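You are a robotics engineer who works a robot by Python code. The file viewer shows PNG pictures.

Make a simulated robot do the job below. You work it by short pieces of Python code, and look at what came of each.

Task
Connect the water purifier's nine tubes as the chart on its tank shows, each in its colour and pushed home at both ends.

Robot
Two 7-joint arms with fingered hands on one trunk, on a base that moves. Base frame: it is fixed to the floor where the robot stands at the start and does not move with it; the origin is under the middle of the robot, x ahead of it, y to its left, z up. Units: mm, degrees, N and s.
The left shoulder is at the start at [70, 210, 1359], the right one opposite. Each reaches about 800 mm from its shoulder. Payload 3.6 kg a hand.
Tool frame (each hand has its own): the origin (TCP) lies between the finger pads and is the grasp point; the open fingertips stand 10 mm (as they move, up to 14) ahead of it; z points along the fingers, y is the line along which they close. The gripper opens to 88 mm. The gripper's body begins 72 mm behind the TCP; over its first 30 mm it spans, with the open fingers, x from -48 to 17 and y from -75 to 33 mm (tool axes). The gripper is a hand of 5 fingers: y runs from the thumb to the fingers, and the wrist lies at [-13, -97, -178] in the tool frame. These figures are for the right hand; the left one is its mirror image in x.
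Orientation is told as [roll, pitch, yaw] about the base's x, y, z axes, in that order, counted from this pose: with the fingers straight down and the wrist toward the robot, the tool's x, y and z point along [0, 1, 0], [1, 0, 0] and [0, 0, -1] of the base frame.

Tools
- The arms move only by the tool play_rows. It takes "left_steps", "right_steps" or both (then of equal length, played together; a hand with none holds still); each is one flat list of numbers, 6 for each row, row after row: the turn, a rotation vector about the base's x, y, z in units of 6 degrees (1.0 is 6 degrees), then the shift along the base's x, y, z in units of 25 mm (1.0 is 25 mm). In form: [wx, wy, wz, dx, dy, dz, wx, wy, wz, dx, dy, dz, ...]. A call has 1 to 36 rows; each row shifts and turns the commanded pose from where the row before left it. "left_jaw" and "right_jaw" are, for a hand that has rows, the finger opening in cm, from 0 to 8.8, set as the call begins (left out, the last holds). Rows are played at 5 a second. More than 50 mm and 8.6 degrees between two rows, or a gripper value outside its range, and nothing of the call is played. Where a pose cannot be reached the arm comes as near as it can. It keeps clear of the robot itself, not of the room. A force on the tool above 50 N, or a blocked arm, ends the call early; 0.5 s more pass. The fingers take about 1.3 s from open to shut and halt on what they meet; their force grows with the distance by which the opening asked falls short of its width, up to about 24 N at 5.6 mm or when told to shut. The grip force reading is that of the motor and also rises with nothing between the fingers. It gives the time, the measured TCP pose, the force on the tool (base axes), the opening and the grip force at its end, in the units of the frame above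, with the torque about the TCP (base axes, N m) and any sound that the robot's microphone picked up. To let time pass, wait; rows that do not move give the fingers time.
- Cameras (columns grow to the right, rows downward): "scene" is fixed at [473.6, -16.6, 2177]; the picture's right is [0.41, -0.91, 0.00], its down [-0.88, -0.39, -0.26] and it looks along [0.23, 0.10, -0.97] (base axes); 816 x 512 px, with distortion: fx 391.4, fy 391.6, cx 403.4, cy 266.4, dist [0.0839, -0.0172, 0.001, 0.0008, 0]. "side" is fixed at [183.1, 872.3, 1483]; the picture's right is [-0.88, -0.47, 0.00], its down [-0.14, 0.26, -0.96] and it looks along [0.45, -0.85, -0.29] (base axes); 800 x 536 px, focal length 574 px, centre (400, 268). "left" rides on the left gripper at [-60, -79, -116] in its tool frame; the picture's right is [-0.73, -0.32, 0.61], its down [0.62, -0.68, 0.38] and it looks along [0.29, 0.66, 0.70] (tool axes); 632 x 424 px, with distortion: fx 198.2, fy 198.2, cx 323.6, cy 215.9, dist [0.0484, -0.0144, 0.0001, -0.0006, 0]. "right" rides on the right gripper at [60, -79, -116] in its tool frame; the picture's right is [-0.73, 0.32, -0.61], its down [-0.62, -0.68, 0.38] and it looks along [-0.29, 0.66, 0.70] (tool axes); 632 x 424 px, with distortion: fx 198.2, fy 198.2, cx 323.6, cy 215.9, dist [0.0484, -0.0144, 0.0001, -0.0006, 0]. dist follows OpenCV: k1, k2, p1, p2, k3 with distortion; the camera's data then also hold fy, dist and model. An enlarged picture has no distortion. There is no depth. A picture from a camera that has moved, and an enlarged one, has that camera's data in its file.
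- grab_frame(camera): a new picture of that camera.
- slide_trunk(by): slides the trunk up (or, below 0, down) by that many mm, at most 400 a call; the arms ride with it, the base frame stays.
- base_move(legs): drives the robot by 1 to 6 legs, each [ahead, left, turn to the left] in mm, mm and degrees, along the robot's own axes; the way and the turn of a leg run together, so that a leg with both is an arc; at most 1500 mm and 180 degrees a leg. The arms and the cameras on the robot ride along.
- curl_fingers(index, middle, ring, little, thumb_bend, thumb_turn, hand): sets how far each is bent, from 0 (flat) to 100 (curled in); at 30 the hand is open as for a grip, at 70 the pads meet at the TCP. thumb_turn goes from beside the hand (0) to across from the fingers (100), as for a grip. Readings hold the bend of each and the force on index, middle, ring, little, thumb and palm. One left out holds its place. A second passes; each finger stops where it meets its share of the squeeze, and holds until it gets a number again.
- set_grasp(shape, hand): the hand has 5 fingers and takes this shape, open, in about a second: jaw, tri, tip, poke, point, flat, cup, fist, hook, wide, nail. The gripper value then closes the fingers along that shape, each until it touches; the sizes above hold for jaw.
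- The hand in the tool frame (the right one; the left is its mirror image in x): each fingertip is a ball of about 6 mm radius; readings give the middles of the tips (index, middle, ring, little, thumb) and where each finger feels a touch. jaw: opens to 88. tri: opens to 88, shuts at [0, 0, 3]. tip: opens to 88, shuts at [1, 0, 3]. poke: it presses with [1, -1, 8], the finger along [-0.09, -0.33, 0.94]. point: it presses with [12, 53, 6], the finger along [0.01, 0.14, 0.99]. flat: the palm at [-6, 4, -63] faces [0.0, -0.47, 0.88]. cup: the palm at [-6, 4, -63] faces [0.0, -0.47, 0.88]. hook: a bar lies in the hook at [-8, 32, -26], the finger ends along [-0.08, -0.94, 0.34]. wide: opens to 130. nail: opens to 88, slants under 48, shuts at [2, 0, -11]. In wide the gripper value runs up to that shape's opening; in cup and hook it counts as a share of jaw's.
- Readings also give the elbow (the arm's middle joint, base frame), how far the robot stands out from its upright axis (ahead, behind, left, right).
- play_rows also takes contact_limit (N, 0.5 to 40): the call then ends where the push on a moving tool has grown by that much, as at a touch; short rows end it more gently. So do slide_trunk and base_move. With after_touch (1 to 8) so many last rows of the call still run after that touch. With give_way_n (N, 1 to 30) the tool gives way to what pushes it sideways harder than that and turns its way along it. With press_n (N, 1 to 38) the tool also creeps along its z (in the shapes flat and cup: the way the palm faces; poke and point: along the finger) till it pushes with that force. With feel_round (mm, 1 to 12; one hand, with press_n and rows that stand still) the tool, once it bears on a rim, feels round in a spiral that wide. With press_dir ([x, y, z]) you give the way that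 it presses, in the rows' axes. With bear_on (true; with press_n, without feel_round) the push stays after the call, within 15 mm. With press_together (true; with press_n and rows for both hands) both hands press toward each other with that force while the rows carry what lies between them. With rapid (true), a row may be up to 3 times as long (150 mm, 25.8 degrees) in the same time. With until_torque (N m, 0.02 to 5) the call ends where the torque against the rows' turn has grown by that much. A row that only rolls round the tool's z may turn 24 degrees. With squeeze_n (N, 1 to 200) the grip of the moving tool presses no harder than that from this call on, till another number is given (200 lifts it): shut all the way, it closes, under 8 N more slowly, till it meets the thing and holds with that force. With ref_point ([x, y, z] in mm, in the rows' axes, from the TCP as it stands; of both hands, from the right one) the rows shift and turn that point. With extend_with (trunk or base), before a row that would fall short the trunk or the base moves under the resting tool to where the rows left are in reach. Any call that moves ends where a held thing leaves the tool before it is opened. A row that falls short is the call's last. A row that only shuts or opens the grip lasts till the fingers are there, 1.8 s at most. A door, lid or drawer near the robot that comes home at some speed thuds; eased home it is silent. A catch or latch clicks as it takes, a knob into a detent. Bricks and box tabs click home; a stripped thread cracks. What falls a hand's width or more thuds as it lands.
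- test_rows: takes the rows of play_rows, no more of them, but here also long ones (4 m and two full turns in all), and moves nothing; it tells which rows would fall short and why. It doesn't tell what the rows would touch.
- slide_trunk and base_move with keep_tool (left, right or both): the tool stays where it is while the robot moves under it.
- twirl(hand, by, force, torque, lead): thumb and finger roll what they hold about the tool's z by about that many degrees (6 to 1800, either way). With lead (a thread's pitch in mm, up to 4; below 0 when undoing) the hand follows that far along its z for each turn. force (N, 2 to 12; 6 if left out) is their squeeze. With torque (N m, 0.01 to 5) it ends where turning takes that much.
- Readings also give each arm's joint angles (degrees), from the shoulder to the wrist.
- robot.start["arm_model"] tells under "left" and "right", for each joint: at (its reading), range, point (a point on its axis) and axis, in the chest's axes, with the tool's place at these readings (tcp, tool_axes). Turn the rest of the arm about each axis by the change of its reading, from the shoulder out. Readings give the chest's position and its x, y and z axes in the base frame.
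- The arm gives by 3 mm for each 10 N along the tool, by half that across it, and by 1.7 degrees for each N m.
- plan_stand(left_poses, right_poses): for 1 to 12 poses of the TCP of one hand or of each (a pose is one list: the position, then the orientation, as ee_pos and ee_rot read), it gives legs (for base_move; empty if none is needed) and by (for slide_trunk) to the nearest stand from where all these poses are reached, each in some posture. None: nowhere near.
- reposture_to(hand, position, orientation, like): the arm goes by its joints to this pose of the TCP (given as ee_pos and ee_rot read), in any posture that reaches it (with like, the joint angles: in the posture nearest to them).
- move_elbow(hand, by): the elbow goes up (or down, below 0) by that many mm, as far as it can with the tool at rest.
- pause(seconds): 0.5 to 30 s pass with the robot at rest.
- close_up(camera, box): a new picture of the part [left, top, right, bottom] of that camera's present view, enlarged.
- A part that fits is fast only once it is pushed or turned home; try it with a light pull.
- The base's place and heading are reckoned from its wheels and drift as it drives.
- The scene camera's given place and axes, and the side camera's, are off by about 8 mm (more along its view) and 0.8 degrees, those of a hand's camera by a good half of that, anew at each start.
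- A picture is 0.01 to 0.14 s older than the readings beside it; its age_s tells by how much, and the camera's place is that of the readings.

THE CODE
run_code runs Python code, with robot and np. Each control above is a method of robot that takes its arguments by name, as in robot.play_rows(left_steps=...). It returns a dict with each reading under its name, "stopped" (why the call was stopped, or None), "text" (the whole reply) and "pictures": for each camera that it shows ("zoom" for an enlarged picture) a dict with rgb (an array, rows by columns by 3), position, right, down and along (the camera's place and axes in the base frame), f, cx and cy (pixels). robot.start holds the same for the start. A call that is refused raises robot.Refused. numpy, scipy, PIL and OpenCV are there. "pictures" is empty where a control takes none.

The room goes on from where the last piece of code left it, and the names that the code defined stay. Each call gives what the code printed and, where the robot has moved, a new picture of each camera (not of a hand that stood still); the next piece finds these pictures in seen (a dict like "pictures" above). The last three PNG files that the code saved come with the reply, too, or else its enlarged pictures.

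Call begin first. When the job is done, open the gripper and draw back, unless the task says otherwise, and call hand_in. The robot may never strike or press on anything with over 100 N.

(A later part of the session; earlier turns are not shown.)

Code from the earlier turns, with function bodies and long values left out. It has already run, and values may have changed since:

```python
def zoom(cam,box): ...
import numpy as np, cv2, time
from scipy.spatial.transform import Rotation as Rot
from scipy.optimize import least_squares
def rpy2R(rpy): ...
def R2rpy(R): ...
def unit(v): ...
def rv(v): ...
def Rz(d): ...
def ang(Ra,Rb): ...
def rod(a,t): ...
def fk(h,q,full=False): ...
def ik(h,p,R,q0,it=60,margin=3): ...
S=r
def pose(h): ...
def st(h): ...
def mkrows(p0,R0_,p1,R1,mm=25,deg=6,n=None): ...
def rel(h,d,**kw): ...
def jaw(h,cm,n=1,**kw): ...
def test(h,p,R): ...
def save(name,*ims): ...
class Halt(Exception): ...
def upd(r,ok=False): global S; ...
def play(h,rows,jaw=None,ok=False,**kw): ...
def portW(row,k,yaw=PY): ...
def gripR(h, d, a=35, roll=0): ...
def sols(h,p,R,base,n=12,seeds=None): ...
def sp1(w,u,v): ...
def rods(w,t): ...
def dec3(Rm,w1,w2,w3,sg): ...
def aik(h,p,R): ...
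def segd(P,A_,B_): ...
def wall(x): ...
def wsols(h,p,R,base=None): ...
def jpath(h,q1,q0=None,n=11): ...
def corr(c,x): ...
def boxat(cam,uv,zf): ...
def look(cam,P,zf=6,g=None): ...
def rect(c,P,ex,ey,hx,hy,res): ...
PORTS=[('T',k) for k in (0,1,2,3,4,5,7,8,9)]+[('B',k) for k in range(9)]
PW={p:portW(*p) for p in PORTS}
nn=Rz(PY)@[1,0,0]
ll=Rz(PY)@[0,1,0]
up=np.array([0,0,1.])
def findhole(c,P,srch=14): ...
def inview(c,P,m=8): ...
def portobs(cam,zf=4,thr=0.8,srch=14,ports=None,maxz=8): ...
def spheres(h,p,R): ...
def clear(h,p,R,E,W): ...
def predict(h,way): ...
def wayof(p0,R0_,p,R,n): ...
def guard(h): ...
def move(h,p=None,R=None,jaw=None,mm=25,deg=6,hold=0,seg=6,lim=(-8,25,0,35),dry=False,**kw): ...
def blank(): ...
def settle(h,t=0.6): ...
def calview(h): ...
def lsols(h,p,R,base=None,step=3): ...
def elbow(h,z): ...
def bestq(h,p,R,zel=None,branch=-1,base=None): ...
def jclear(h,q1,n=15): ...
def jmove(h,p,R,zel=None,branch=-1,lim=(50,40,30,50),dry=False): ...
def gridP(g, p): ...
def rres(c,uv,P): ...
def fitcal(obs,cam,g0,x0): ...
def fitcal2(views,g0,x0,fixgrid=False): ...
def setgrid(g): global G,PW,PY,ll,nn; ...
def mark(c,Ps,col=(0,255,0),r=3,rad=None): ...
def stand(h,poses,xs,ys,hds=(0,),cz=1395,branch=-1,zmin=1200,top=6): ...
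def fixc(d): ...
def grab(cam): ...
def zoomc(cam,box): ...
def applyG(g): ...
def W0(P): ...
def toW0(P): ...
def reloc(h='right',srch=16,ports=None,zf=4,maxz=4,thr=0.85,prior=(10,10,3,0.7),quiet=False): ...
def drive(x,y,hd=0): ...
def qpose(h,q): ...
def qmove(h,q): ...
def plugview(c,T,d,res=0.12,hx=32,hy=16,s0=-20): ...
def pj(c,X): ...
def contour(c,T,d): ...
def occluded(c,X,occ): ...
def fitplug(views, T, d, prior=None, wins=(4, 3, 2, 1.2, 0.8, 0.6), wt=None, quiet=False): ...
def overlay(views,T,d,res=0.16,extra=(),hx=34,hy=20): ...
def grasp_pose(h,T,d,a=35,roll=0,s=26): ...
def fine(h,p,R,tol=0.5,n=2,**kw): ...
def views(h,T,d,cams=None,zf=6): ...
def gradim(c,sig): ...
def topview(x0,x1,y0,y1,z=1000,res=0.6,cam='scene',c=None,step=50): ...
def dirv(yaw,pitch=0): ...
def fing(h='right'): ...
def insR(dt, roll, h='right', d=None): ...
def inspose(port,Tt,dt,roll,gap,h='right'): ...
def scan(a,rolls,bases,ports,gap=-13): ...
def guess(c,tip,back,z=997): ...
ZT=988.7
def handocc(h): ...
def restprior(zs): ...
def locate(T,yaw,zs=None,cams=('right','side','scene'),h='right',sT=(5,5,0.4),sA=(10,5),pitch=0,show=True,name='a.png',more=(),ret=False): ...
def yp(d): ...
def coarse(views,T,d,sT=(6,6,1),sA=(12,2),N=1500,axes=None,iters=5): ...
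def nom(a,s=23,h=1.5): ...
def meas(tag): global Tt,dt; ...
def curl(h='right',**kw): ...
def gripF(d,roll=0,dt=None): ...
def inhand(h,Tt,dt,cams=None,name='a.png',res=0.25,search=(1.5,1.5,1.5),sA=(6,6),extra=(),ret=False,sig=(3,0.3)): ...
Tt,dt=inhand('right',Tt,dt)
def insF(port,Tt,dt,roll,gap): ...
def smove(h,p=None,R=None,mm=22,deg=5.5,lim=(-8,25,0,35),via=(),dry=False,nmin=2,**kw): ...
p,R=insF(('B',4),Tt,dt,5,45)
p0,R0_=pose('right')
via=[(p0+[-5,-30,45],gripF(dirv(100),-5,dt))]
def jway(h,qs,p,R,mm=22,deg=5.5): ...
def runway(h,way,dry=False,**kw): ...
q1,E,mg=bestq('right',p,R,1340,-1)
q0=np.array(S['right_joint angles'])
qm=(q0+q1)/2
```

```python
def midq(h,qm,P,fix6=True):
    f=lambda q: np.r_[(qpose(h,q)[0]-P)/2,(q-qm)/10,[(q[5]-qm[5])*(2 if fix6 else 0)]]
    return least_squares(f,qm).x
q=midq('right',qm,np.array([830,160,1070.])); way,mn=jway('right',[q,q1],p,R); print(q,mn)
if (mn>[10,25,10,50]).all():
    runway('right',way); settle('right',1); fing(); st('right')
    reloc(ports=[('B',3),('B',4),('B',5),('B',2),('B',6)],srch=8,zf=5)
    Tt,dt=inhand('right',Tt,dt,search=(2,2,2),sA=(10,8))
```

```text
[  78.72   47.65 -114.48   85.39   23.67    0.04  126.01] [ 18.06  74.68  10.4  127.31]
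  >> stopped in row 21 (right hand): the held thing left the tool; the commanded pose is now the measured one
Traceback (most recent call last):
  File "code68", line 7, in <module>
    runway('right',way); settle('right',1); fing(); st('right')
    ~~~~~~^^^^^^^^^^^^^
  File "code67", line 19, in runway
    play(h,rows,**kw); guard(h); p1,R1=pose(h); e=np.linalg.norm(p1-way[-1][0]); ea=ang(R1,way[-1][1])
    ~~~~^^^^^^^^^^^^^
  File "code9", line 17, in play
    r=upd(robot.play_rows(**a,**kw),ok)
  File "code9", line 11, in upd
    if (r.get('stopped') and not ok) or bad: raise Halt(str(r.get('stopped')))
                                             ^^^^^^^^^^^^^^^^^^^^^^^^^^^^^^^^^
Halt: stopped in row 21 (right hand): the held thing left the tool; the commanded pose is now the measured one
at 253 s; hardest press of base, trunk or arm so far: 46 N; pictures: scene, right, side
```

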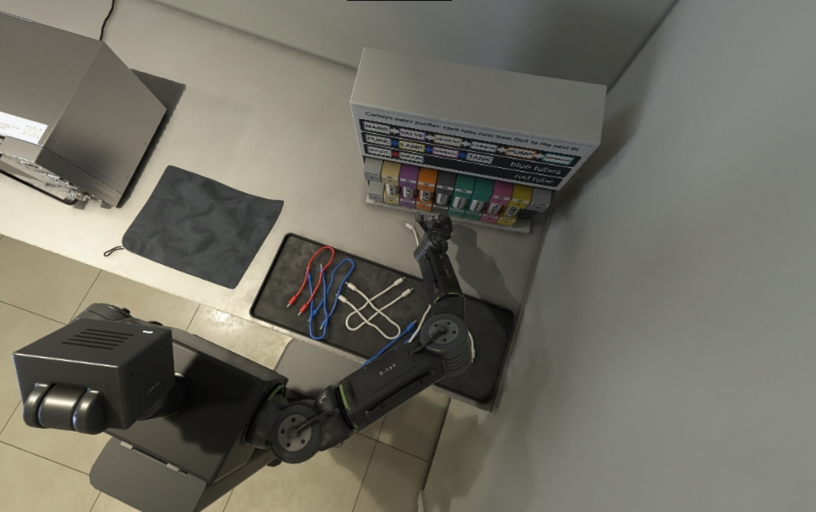

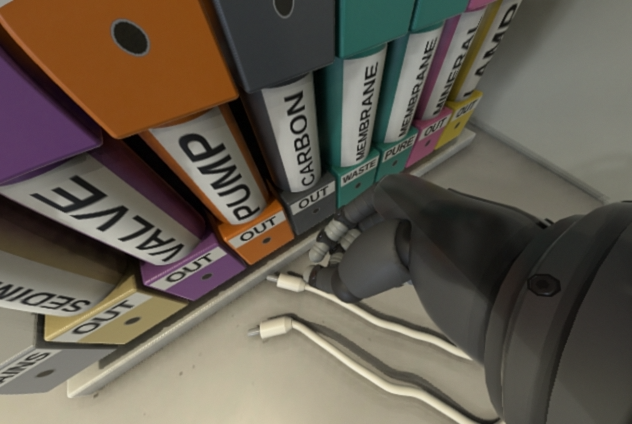

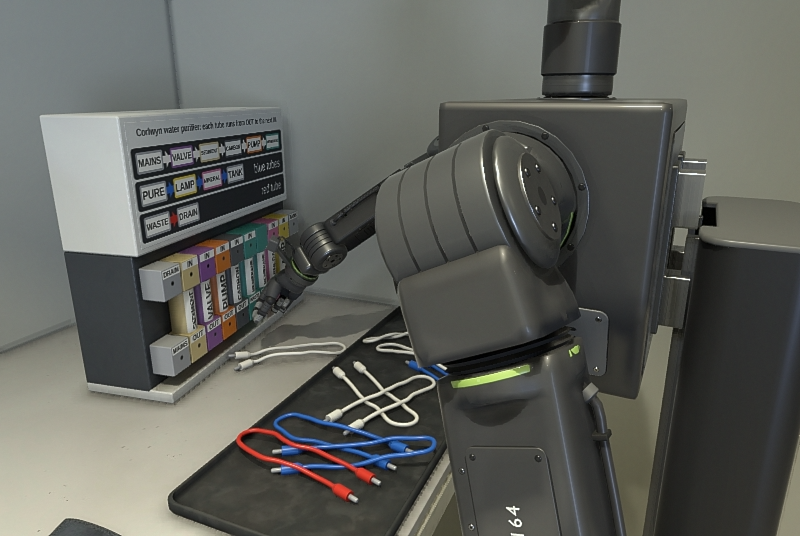

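```python
g=grab('right'); tA,ywA=guess(g,(248,334),(293,321),998); tB,ywB=guess(g,(267,278),(306,287),998); print(tA,ywA,tB,ywB)
upd(robot.set_grasp(shape='tri',hand='right')); jaw('right',2.4,n=3,squeeze_n=7)
reloc(maxz=3)
PC=np.array([0,0,2.8]); DT=np.array([1.,0,0]); CT=np.array([0,-1.,0]); UT=np.array([0,0,-1.])
T1,d1,v=locate(tA,ywA,ZT,pitch=3,ret=True,name='b.png')
yw=yp(d1)[0]; Rg=gripR('right',dirv(yw),12,-2); pg=T1-d1*24-Rg@PC
smove('right',pg+[0,0,40]-dirv(yw)*15,Rg,dry=True)
```

```text
[886.57 154.59 998.  ] 80.77574299470785 [929.28 126.8  998.  ] 53.87596973998165
reloc 5 holes, change [-0.63 -0.37  1.23 -0.02] rms 0.06 G [ 902.47  253.64 1060.39   12.3 ]
fit T [886.44 154.65 997.52] d [0.2  0.98 0.02] yaw 78.2 pitch 1.0 ['right 72/72/73', 'side 58/66/77', 'scene 40/66/75']
rows 10 clear [ 39.78 112.8    2.09 151.73] margin 8 [  95.19   28.03 -139.15   77.96   44.2   -25.88  110.43] [ 584.08  -30.04 1402.61] every row is in reach
at 256 s; hardest press of base, trunk or arm so far: 46 N; pictures: scene, right, side, b.png
```

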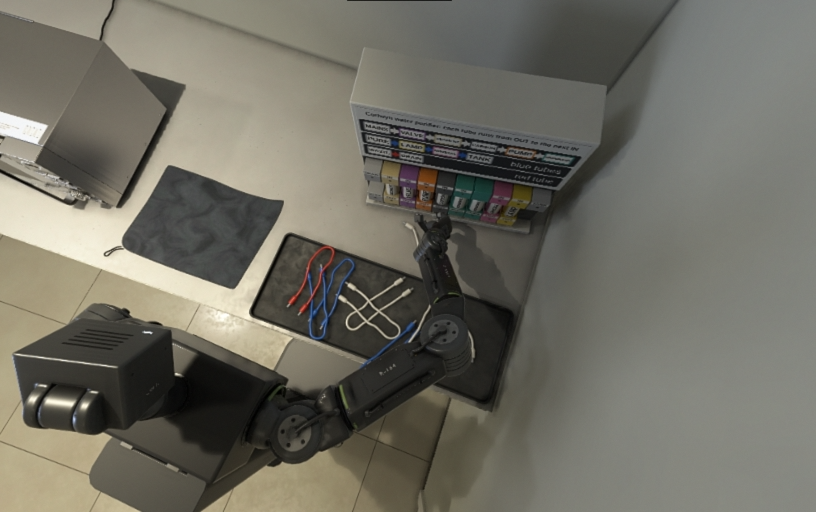

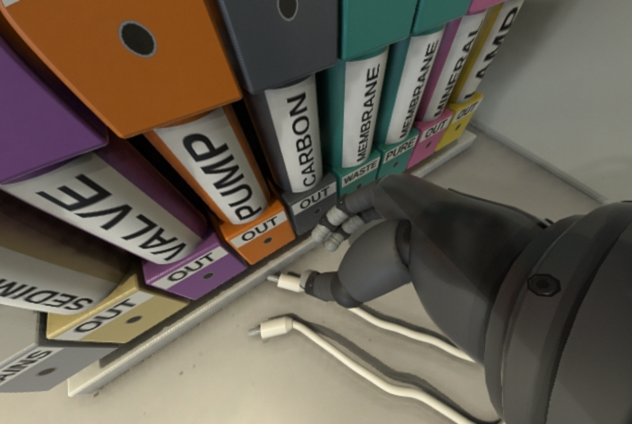

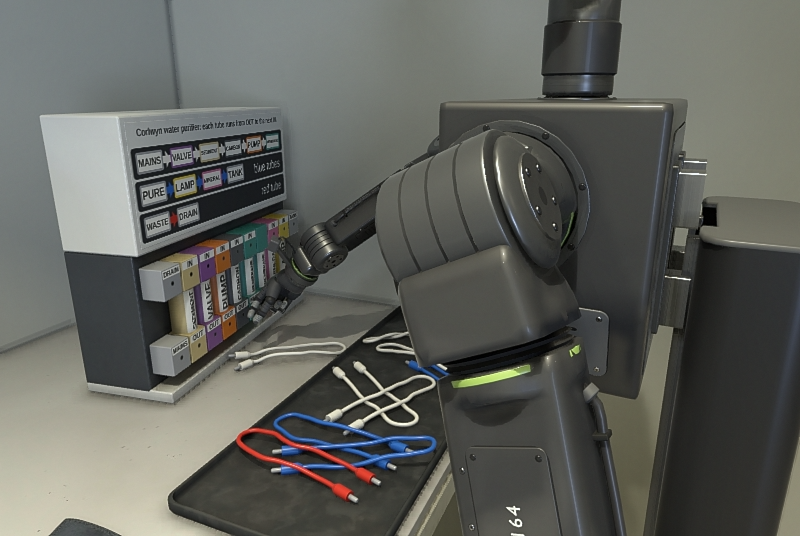

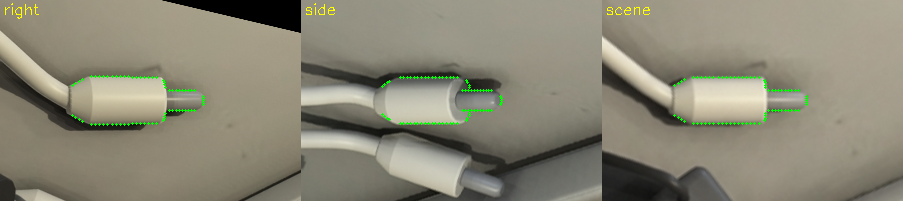

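```python
def zt(): return G[2]-70.4
def zy(): return G[2]-65.2
def touchdown(h,e=(0,0),first=5,lim=2.5,n=9):
    return play(h,[[0,0,0,e[0]/25,e[1]/25,-first/25]]+[[0,0,0,0,0,-1.5/25]]*n,contact_limit=lim,ok=True)
def relgrasp(h,T,d,s=24):
    p,R=pose(h); return R.T@(T-d*s-p)-PC
smove('right',pg+[0,0,40]-dirv(yw)*15,Rg,lim=(-8,25,-5,35)); settle('right')
T1,d1=locate(T1,yp(d1)[0],zt(),pitch=yp(d1)[1],sT=None,more=v[:1],name='b.png')
yw=yp(d1)[0]; Rg=gripR('right',dirv(yw),12,-2); pg=T1-d1*24-Rg@PC
smove('right',pg+[0,0,14],Rg,lim=(-8,25,-5,35)); settle('right'); e=pg+[0,0,14]-pose('right')[0]; print(e)
touchdown('right',e[:2]*0.7); st('right'); fing(); print('plug centre from grasp centre',relgrasp('right',T1,d1))
play('right',[[0]*6]*4,0,squeeze_n=7,press_n=3,press_dir=[0,0,-1]); fing()
p,R=pose('right'); Tt=R.T@(T1-p); dt=R.T@d1
smove('right',p+[-10,0,28]); fing()
Tt,dt=inhand('right',Tt,dt)
```

```text
fit T [886.42 154.52 997.37] d [0.21 0.98 0.01] yaw 78.0 pitch 0.4 ['right 69/70/73', 'right 3/18/77', 'side 64/73/77', 'scene 0/0/75']
[-0.07  0.79  1.04]
  >> stopped in row 8 (right hand): the force on the tool changed by as much as was asked; the commanded pose now lies on the row's line, as far along as the tool got
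right t 262.5 p [880.5, 131.9, 1000.6] rot [11.9, -1.7, -11.8] F [-0.4, 0.2, -0.6] M [0.01, 0.01, 0.01] open 25.4 grip 0.0 
   q [81.2, 30.2, -121.1, 72.2, 41.4, -31.7, 98.6] elbow [574.6, -34.4, 1339.6]
  tips [[7.0, 17.9, 3.3], [-6.5, 17.8, 3.5], [-0.5, -18.7, 2.0]] touch [[-11.4, 17.2, 10.2]] f [0.0, 0.2, 0.1, 0.0, 0.0, 0.0] open 25.4 grip 0.0 t 262.5
plug centre from grasp centre [-1.34  1.    0.42]
  tips [[7.8, 9.4, 3.3], [-7.0, 10.0, 2.9], [0.4, -12.6, 1.7]] touch [[7.0, 6.1, 4.1], [-8.2, 6.7, 6.5], [0.1, -7.8, 2.6]] f [2.7, 5.6, 0.0, 0.0, 6.3, 0.1] open 11.2 grip 7.2 t 264.9
  tips [[7.8, 9.4, 3.3], [-7.9, 9.7, 2.6], [0.4, -12.6, 1.7]] touch [[6.7, 5.8, 4.1], [-7.1, 5.8, 2.8], [-0.2, -8.3, 3.8]] f [2.4, 2.9, 0.0, 0.1, 5.4, 0.0] open 10.6 grip 6.8 t 265.9
fit T [ 875.12  155.26 1023.89] d [0.26 0.97 0.01] yaw 75.2 pitch 0.4 ['right 36/37/77', 'side 41/49/77', 'scene 0/0/75']
  in hand: tip [21.66 -0.06  9.59] a 11.6 skew 3.0 s 22.5 off(c,u) [ 1.24 -2.26]
at 266 s; hardest press of base, trunk or arm so far: 46 N; pictures: scene, right, side, b.png, a.png
```

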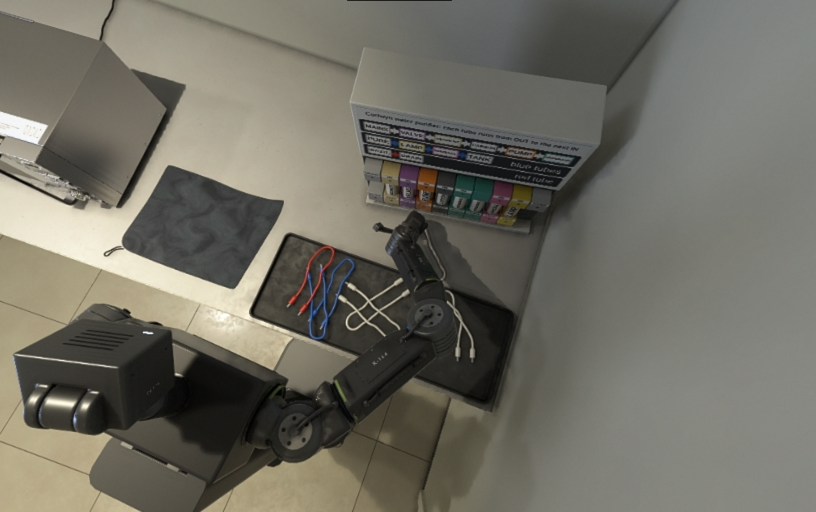

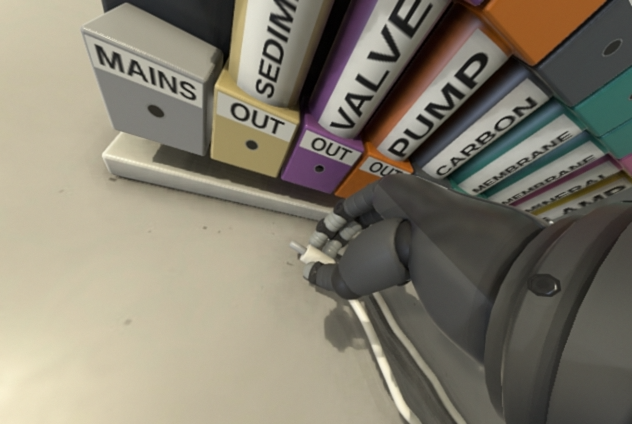

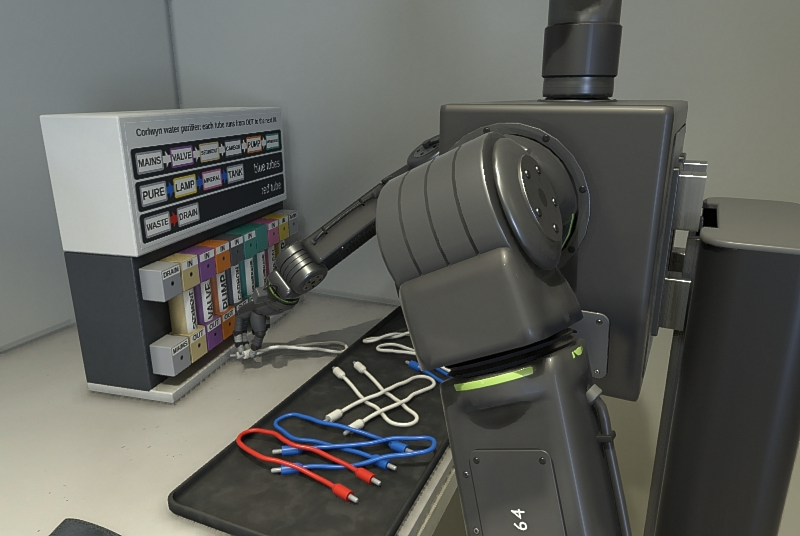

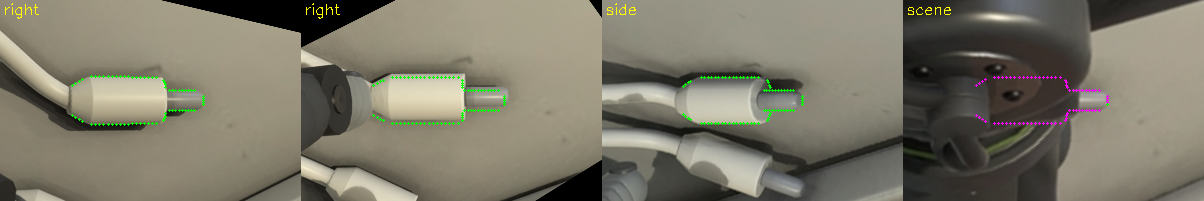

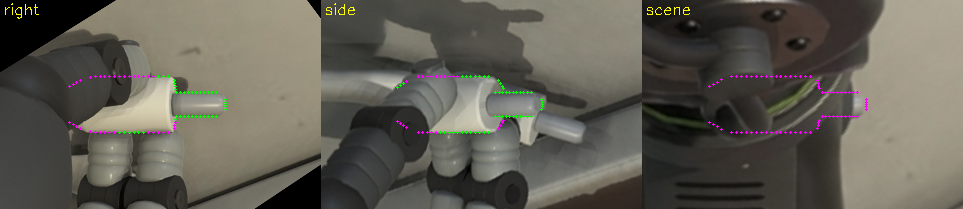

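```python
RIMYAW=93.9
def rim(y): return np.array([714.5+0.068*(320-y),y,G[2]-56.5])
dr=dirv(RIMYAW); Rr_=gripR('right',dr,12,0); Cc=rim(190)+[0,0,7]; Ct=Tt-dt*24
w=np.cross(Rr_@dt,dr); Rr_=rod(unit(w),np.arcsin(np.linalg.norm(w)))@Rr_
smove('right',Cc+[0,0,10]-Rr_@Ct,Rr_,lim=(-8,25,-5,35)); settle('right'); fing(); st('right')
reloc(maxz=2)
Tt,dt=inhand('right',Tt,dt,name='b.png'); p,R=pose('right'); T=p+R@Tt; d=R@dt; print('plug centre',T-d*24,'rim',rim((T-d*24)[1]))
z=look('right',T,3); a=topview(680,770,150,290,z=rim(190)[2],res=0.25,c=z,step=10); 
z=look('scene',T,6); b=topview(680,770,150,290,z=rim(190)[2],res=0.25,c=z,step=10); save('a.png',a,b)
```

```text
tips [[7.7, 10.0, 2.1], [-7.9, 9.7, 2.6], [0.4, -12.6, 1.7]] touch [[7.5, 6.2, 4.4], [-6.3, 6.5, 2.4], [-0.8, -7.4, 4.0]] f [2.1, 3.4, 0.1, 0.0, 5.3, 0.0] open 10.5 grip 7.1 t 269.0
right t 269.0 p [723.9, 191.0, 1026.0] rot [11.6, -0.2, 6.5] F [-1.1, 0.1, -0.9] M [0.0, -0.01, 0.0] open 10.5 grip 7.1 
   q [84.0, 43.6, -122.2, 111.2, 23.4, -43.1, 102.7] elbow [540.4, -95.1, 1357.5]
reloc 2 holes, change [ 1.62  1.16 -0.56 -0.05] rms 0.02 G [ 904.1   254.8  1059.84   12.25]
fit T [ 722.78  214.49 1019.96] d [-0.07  1.   -0.03] yaw 93.8 pitch -1.6 ['right 30/38/77', 'side 38/45/69', 'scene 7/9/75']
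  in hand: tip [21.77  1.53 10.64] a 13.2 skew 2.7 s 23.0 off(c,u) [-0.45 -2.58]
plug centre [ 724.38  190.55 1020.63] rim [ 723.3   190.55 1003.34]
at 269 s; hardest press of base, trunk or arm so far: 46 N; pictures: scene, right, side, b.png, a.png
```

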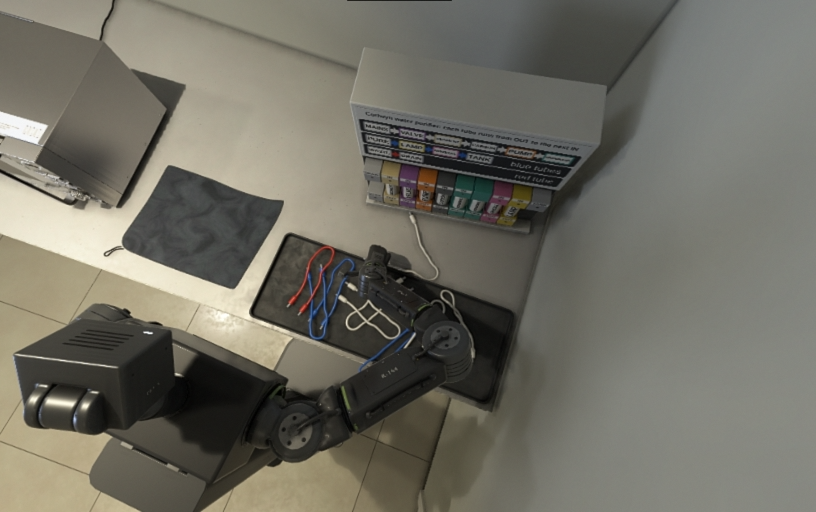

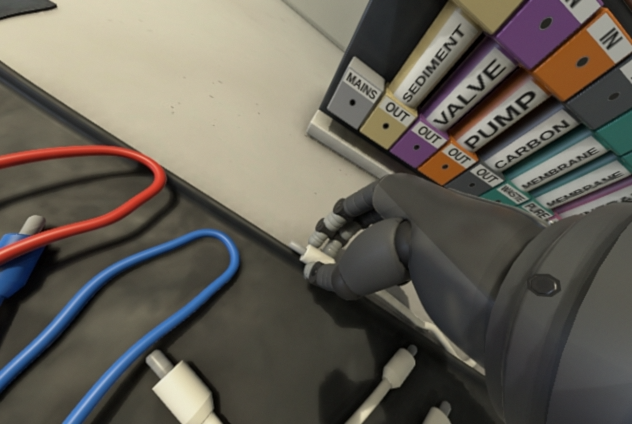

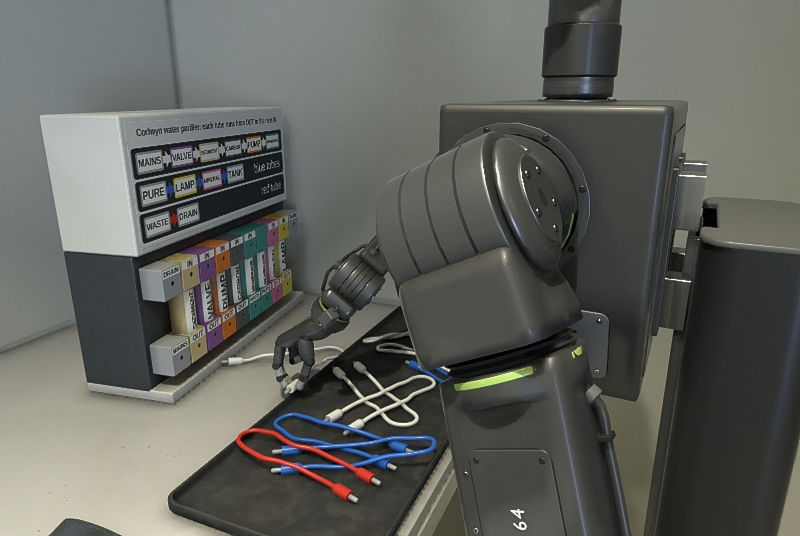

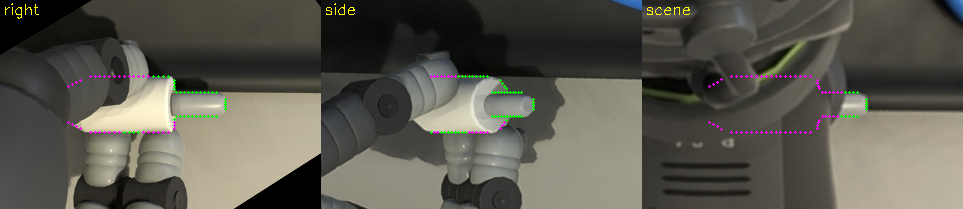

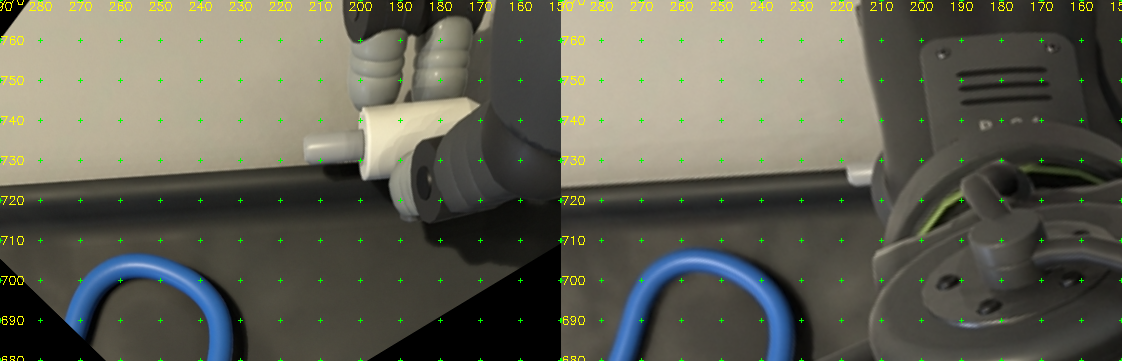

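```python
touchdown('right',(1.0,0),first=5,lim=2.0); st('right'); fing()
p,R=pose('right'); C=p+R@(Tt-dt*23); print('plug centre',C)
ax=np.cross(dr,[0,0,1.]); Rn=rod(ax,np.radians(35))@R
pn=C+[0,0,-2.5]-Rn@(PC+[0,0.4,0])
jaw('right',0,n=1,squeeze_n=4)
way=wayof(p,R,pn,Rn,8); runway('right',way); settle('right'); st('right'); fing()
Tt,dt=inhand('right',*nom(45,23,-1),search=(2,2,2),sA=(10,6))
```

```text
>> stopped in row 4 (right hand): the force on the tool changed by as much as was asked; the commanded pose now lies on the row's line, as far along as the tool got
right t 270.2 p [725.9, 190.9, 1019.7] rot [11.6, -0.2, 6.5] F [-0.2, -0.5, 0.3] M [-0.02, 0.01, -0.02] open 10.5 grip 6.8 
   q [83.0, 43.3, -121.9, 110.3, 22.8, -42.8, 102.7] elbow [541.3, -93.7, 1351.6]
  tips [[7.7, 10.0, 2.1], [-7.9, 9.7, 2.6], [0.4, -12.6, 1.7]] touch [[6.9, 6.0, 5.1], [-7.0, 5.7, 4.0], [-1.2, -7.8, 4.0]] f [2.2, 3.6, 0.0, 0.0, 5.6, 0.1] open 10.5 grip 6.8 t 270.2
plug centre [ 726.31  191.45 1014.31]
right t 274.1 p [725.5, 188.5, 1014.8] rot [46.4, -1.9, 6.2] F [0.1, 0.0, 3.3] M [-0.13, 0.02, 0.05] open 9.5 grip 4.0 
   q [56.6, 54.8, -97.7, 98.1, 8.8, -2.7, 114.2] elbow [469.8, -133.1, 1285.1]
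  tips [[7.6, 10.8, 2.5], [-7.4, 8.5, 3.1], [1.0, -12.3, 3.0]] touch [[7.1, 7.4, 4.2], [-5.0, 5.2, 0.8], [0.3, -7.5, 2.0]] f [1.9, 1.3, 0.0, 0.0, 3.4, 0.0] open 9.5 grip 4.0 t 274.1
fit T [ 724.58  215.02 1014.73] d [-0.06  1.    0.  ] yaw 93.6 pitch 0.2 ['right 13/25/73', 'side 41/50/69', 'scene 40/44/75']
  in hand: tip [18.16  1.95 19.25] a 46.3 skew 2.6 s 24.5 off(c,u) [-0.82  1.25]
at 275 s; hardest press of base, trunk or arm so far: 46 N; pictures: scene, right, side, a.png
```

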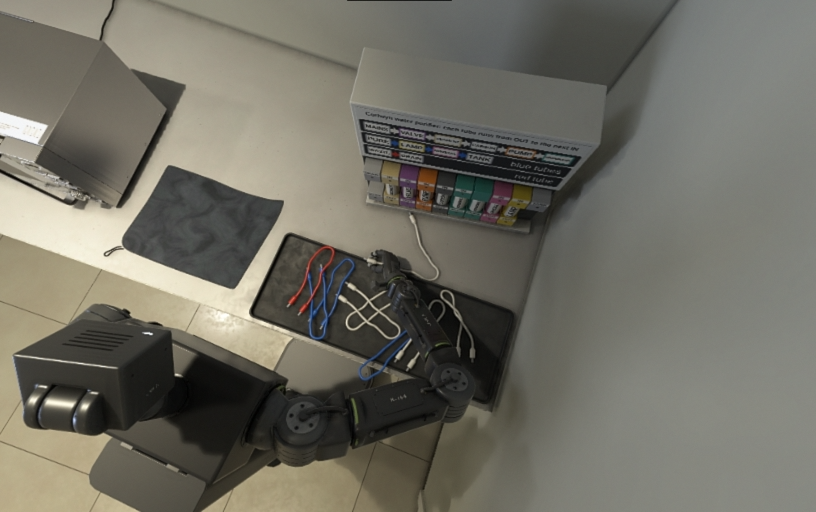

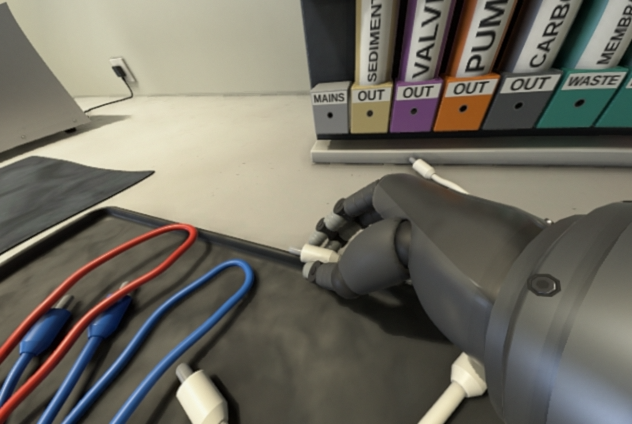

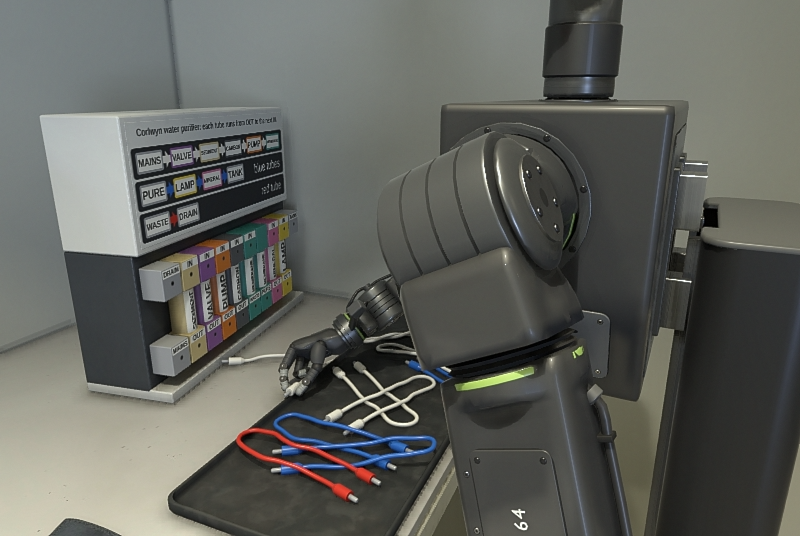

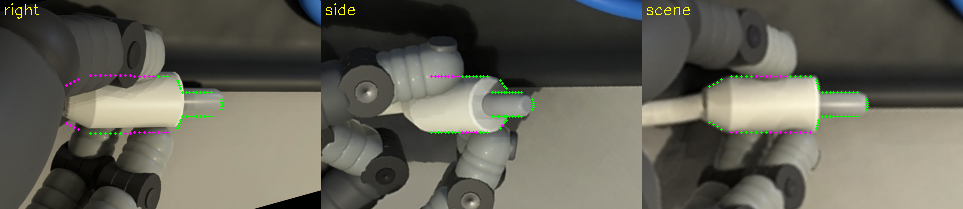

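```python
def rim(y): return np.array([716.5+0.068*(320-y),y,G[2]-52.3])
def inhand(h,Tt,dt,cams=None,name='a.png',res=0.25,search=(1.5,1.5,1.5),sA=(6,6),extra=(),ret=False,sig=(3,0.3)):
    p,R=pose(h); T=p+R@Tt; d=R@dt; v=views(h,T,d,cams); T0,d0=T,d
    if search is not None: T,d=coarse(v,T,d,search,sA,axes=R.T[[0,2,1]])
    T,d=fitplug(v,T,d,lambda T_,d_: np.r_[((T_-d_*25)-(T0-d0*25))/sig[0],(d_-d0)/sig[1]],wins=(2,1.2,0.8,0.6)); Tt=R.T@(T-p); dt=R.T@d
    s_=(Tt-PC)@dt; o=Tt-dt*s_-PC; u_=unit([dt[2],0,-dt[0]])
    print('  in hand: tip',Tt,'a %.1f'%np.degrees(np.arctan2(dt[2],dt[0])),'skew %.1f'%np.degrees(np.arcsin(dt[1])),'s %.1f y %.1f deep %.1f'%(s_,o[1],o@u_))
    im=overlay(v,T,d,res=res,hx=40,hy=26,extra=extra)
    if name: save(name,im)
    return (Tt,dt,im) if ret else (Tt,dt)
def meas(tag,**kw):
    global Tt,dt
    print(tag,'t',S['time'],'grip',S['right_grasp_force'],S['right_finger forces']); Tt,dt,im=inhand('right',Tt,dt,search=(1.5,1.5,1.5),sA=(7,4),ret=True,name=None,**kw); return im
jaw('right',0,n=1,squeeze_n=8); p,R=pose('right'); smove('right',p+[30,0,35]); ims=[meas('lifted')]
for k in range(2):
    for dd in ([20,-40,40],[-10,40,-15],[10,-40,25],[-20,40,-50]): rel('right',dd,mm=15)
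    ims.append(meas('moves')); fing()
save('a.png',np.vstack(ims))
```

```text
lifted t 279.8 grip 5.5 [3.5, 2.3, 0.0, 0.0, 5.8, 0.0]
fit T [ 753.13  213.83 1045.9 ] d [-0.1   0.99 -0.1 ] yaw 95.7 pitch -5.5 ['right 24/29/71', 'side 39/46/69', 'scene 37/41/73']
  in hand: tip [15.28  1.73 19.38] a 52.1 skew 0.4 s 22.5 y 1.6 deep 1.9
moves t 287.2 grip 5.8 [3.4, 2.0, 0.0, 0.1, 5.6, 0.1]
fit T [ 753.1   214.38 1044.25] d [-0.14  0.98 -0.16] yaw 98.1 pitch -9.4 ['right 8/13/71', 'side 42/48/77', 'scene 40/47/73']
  in hand: tip [15.15  0.17 20.9 ] a 55.9 skew -2.2 s 23.5 y 1.1 deep 2.4
  tips [[8.0, 9.9, 3.7], [-7.9, 7.9, 3.4], [-0.1, -10.4, 2.0]] touch [[7.7, 6.0, 3.5], [-4.9, 4.7, 1.7], [0.2, -6.9, 2.3]] f [3.4, 2.0, 0.0, 0.1, 5.6, 0.1] open 7.6 grip 5.8 t 287.2
moves t 293.0 grip 5.8 [3.6, 1.9, 0.0, 0.1, 5.5, 0.0]
fit T [ 754.3   213.23 1043.68] d [-0.15  0.96 -0.22] yaw 99.2 pitch -13.0 ['right 10/30/71', 'side 44/47/77', 'scene 38/44/73']
  in hand: tip [12.75  0.46 21.41] a 59.3 skew -3.3 s 22.5 y 1.7 deep 1.5
  tips [[8.0, 9.9, 3.7], [-7.9, 7.9, 3.4], [-0.1, -10.4, 2.0]] touch [[5.9, 6.4, 4.0], [-5.3, 5.2, -0.2], [-0.1, -5.5, 1.3]] f [3.6, 1.9, 0.0, 0.1, 5.5, 0.0] open 7.6 grip 5.8 t 293.0
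at 293 s; hardest press of base, trunk or arm so far: 46 N; pictures: scene, right, side, a.png
```

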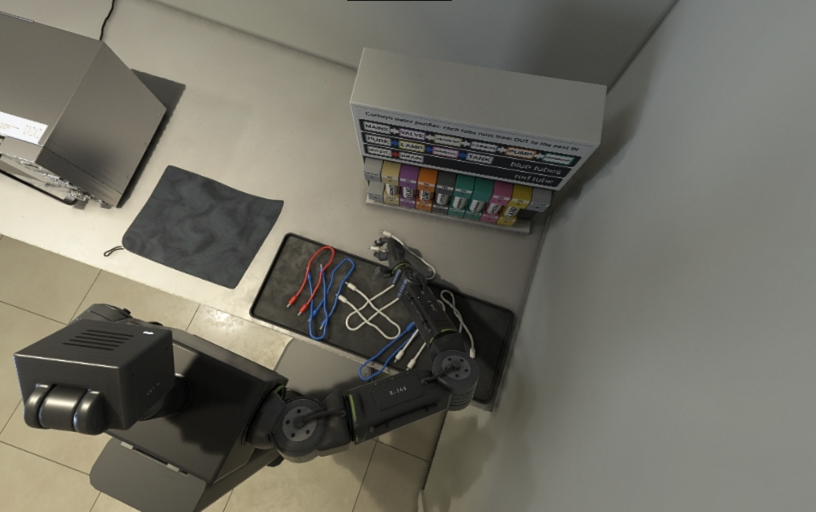

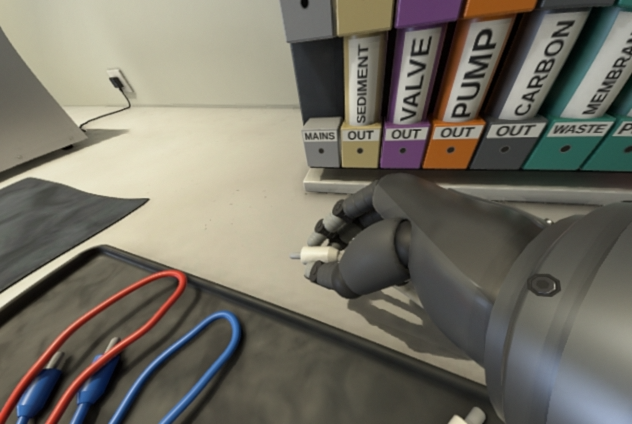

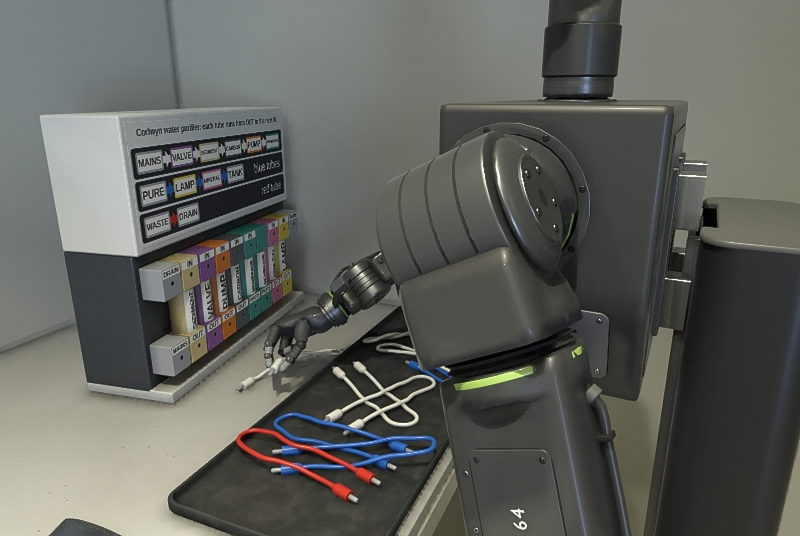

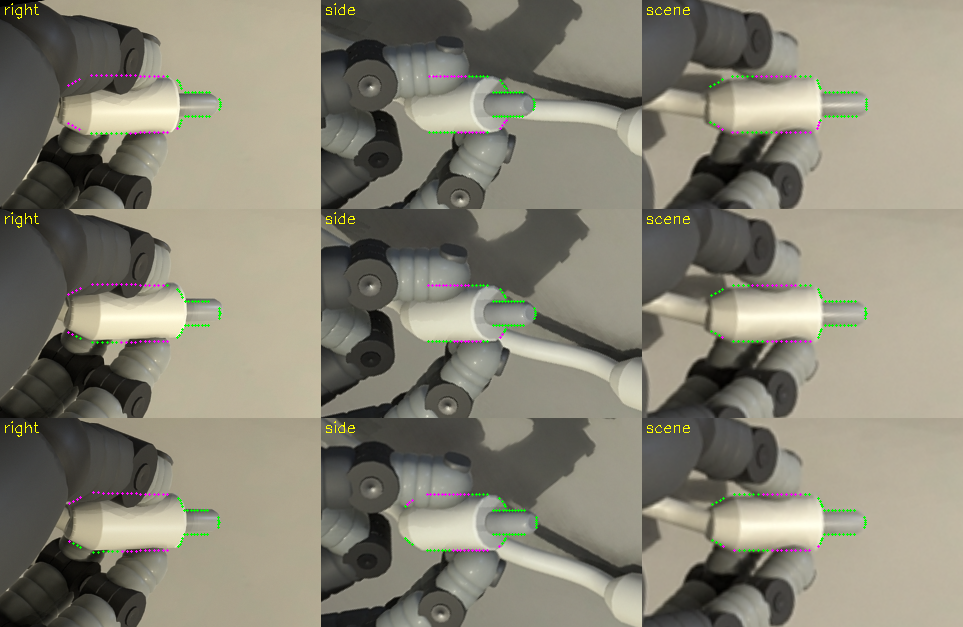

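```python
def opts(port,Tt,dt,rolls=(0,15,30,45,60),gap=-13,base=None):
    for roll in rolls:
        p,R=inspose(port,Tt,dt,roll,gap); Q,E,mg,W=wsols('right',p,R,base)
        print(roll,[(Q[k][mg[k].argmax()].round().astype(int).tolist(),E[k][mg[k].argmax()].round().astype(int).tolist(),round(mg[k].max())) for k in (Q[:,5]<0,Q[:,5]>0) if k.any()])
opts(('B',4),Tt,dt); st('right')
p,R=inspose(('B',4),Tt,dt,40,45); smove('right',p,R,dry=True)
```

```text
0 [([29, 7, -17, 68, -41, -53, 133], [475, 70, 1144], 28), ([28, 5, -14, 68, 137, 51, -49], [474, 80, 1142], 27)]
15 [([29, 5, -9, 72, -25, -54, 125], [477, 75, 1144], 27), ([29, 0, -2, 72, 152, 52, -61], [475, 96, 1143], 12)]
30 [([30, 4, -1, 72, -10, -57, 118], [483, 79, 1148], 24), ([87, 31, -129, 72, -146, 40, 24], [576, -42, 1364], 18)]
45 [([40, 28, -36, 70, 25, -54, 145], [498, -34, 1199], 27), ([80, 38, -114, 70, -135, 32, 9], [555, -70, 1341], 29)]
60 [([42, 31, -38, 66, 45, -50, 142], [501, -47, 1211], 30), ([70, 41, -96, 66, -112, 28, -15], [537, -84, 1311], 51)]
right t 293.0 p [756.3, 189.0, 1049.2] rot [46.4, -1.7, 6.2] F [-0.1, -0.9, 0.0] M [-0.03, 0.04, -0.01] open 7.6 grip 5.8 
   q [69.9, 53.1, -107.8, 96.5, 20.2, -1.1, 111.0] elbow [496.4, -128.8, 1318.5]
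rows 21 clear [ 32.13  77.44  59.14 102.28] margin 7 [ 39.83  43.92 -53.86  88.18  23.01 -55.26 164.7 ] [ 467.7   -98.93 1226.52] every row is in reach
at 293 s; hardest press of base, trunk or arm so far: 46 N; pictures: scene, side
```

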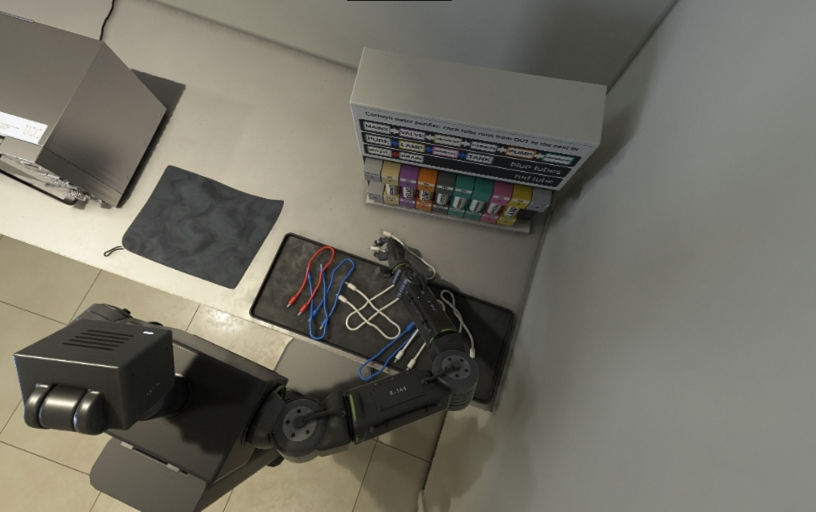

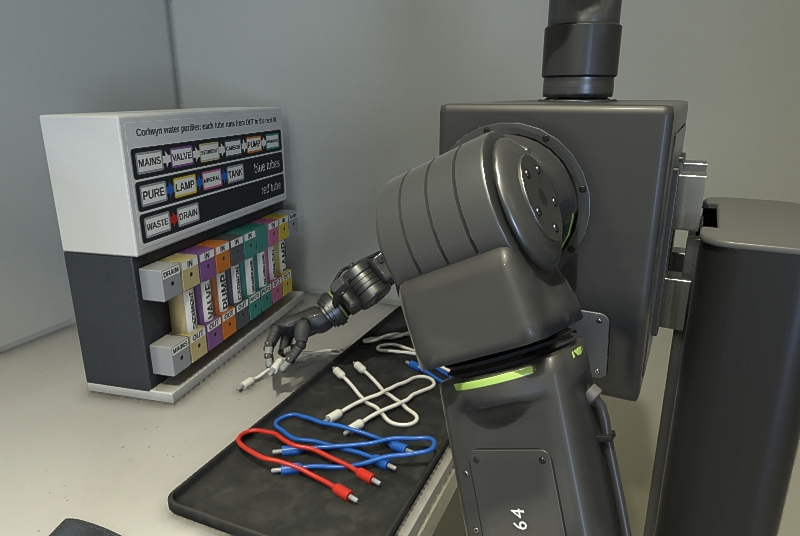

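```python
def near(port,n=2): return sorted([p for p in PORTS if p[0]==port[0] and abs(p[1]-port[1])<=n],key=lambda p:abs(p[1]-port[1]))
def align(port,name='a.png',cams=None,search=(1.5,1.5,1.5),sA=(7,5),ports=None):
    global Tt,dt
    reloc(ports=ports or near(port),srch=6,zf=5,maxz=3,prior=(1.5,1.5,1.5,0.1))
    ring=[PW[port]+3.5*(ll*np.cos(t)+up*np.sin(t)) for t in np.arange(0,6.28,0.5)]
    Tt,dt=inhand('right',Tt,dt,cams=cams,search=search,sA=sA,extra=ring,name=name)
    p,R=pose('right'); T=p+R@Tt; d=R@dt; e=T-PW[port]
    print('  tip vs hole: gap %.1f left %.2f up %.2f | nose left %.1f up %.1f deg'%(-e@nn,e@ll,e[2],np.degrees(np.arcsin(d@ll)),np.degrees(np.arcsin(d[2]))))
    return T,d
p,R=inspose(('B',4),Tt,dt,30,35); smove('right',p,R); settle('right',1); st('right'); fing()
T,d=align(('B',4))
```

```text
right t 298.7 p [887.3, 49.4, 1058.5] rot [57.7, 29.8, -81.5] F [-0.3, 0.3, -0.5] M [-0.05, -0.05, 0.02] open 6.1 grip 5.4 
   q [32.1, 35.1, -40.9, 87.1, 8.0, -61.3, 154.7] elbow [462.2, -61.2, 1184.4]
  tips [[8.2, 9.2, 3.3], [-8.6, 6.3, 3.2], [-0.3, -10.8, 2.3]] touch [[6.2, 6.4, 3.9], [-4.0, 4.4, 0.6], [-0.2, -6.3, 2.8]] f [3.4, 2.2, 0.1, 0.1, 5.3, 0.1] open 6.1 grip 5.4 t 298.7
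reloc 3 holes, change [-1.12 -0.18 -0.73 -0.03] rms 0.02 G [ 902.98  254.62 1059.11   12.22]
fit T [ 912.9    54.26 1055.38] d [ 0.96  0.24 -0.11] yaw 14.1 pitch -6.3 ['right 35/35/69', 'side 35/40/71', 'scene 32/35/71']
  in hand: tip [11.2   0.66 23.72] a 66.0 skew -1.7 s 23.6 y 1.4 deep 1.7
  tip vs hole: gap 32.7 left 2.08 up -3.72 | nose left 1.9 up -6.3 deg
at 299 s; hardest press of base, trunk or arm so far: 46 N; pictures: scene, right, side, a.png
```

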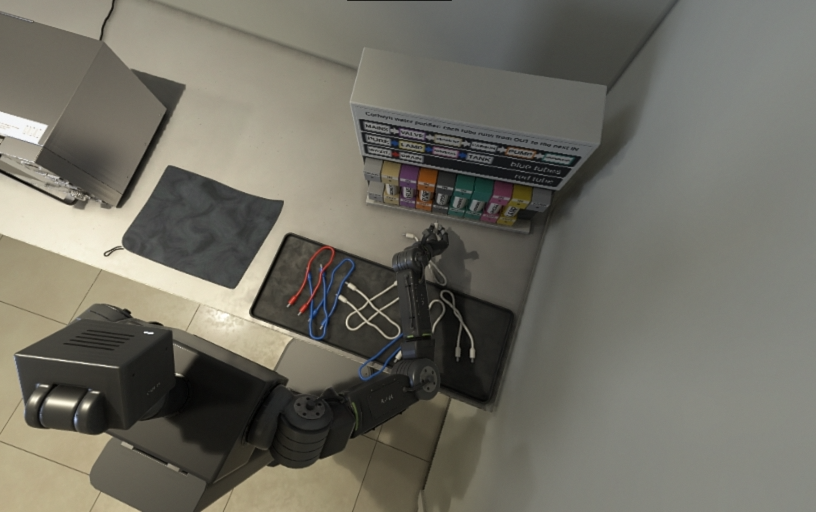

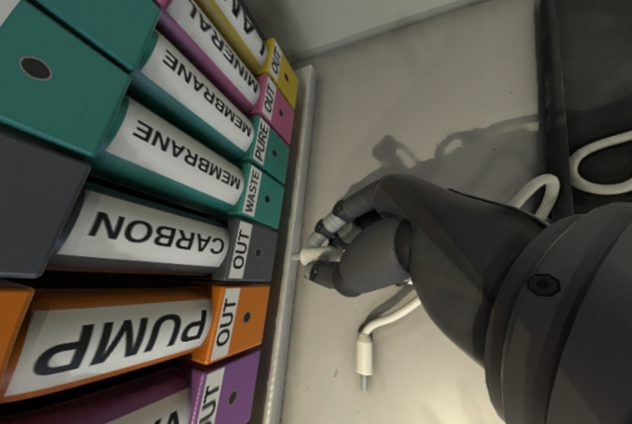

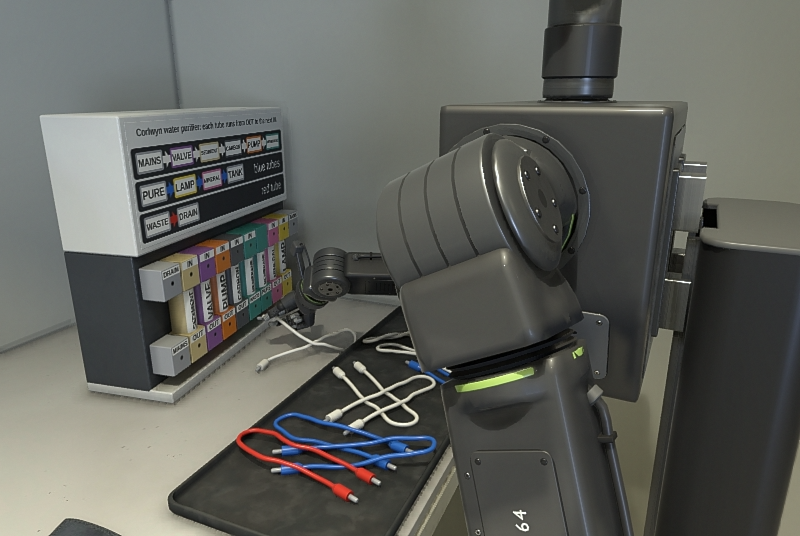

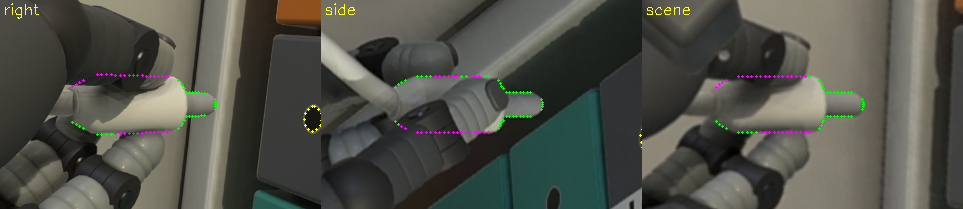

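```python
def correct(port,T,d,gap,rot=True,lim=(-8,20,-12,30),**kw):
    p,R=pose('right'); w=np.cross(d,nn); Rc=rod(unit(w),np.arcsin(min(1,np.linalg.norm(w)))) if rot else np.eye(3)
    return smove('right',PW[port]-nn*gap+Rc@(p-T),Rc@R,mm=12,deg=4,lim=lim,**kw)
correct(('B',4),T,d,4); settle('right',0.5)
T,d=align(('B',4)); st('right')
```

```text
reloc 3 holes, change [-0.33 -0.89 -0.25  0.01] rms 0.01 G [ 902.64  253.73 1058.86   12.23]
fit T [ 941.55   57.82 1058.87] d [ 0.97  0.22 -0.01] yaw 12.9 pitch -0.3 ['right 34/34/69', 'side 30/31/71', 'scene 28/33/71']
  in hand: tip [ 9.83  1.42 24.43] a 66.1 skew -2.2 s 23.7 y 2.3 deep 0.2
  tip vs hole: gap 3.5 left 0.29 up 0.01 | nose left 0.6 up -0.3 deg
right t 301.2 p [915.6, 53.6, 1061.0] rot [64.5, 30.1, -79.9] F [0.1, -0.7, -0.3] M [-0.03, 0.0, 0.03] open 6.1 grip 5.8 
   q [30.2, 26.6, -32.7, 79.6, -1.4, -54.5, 152.9] elbow [466.1, -26.0, 1163.5]
at 301 s; hardest press of base, trunk or arm so far: 46 N; pictures: scene, right, side, a.png
```

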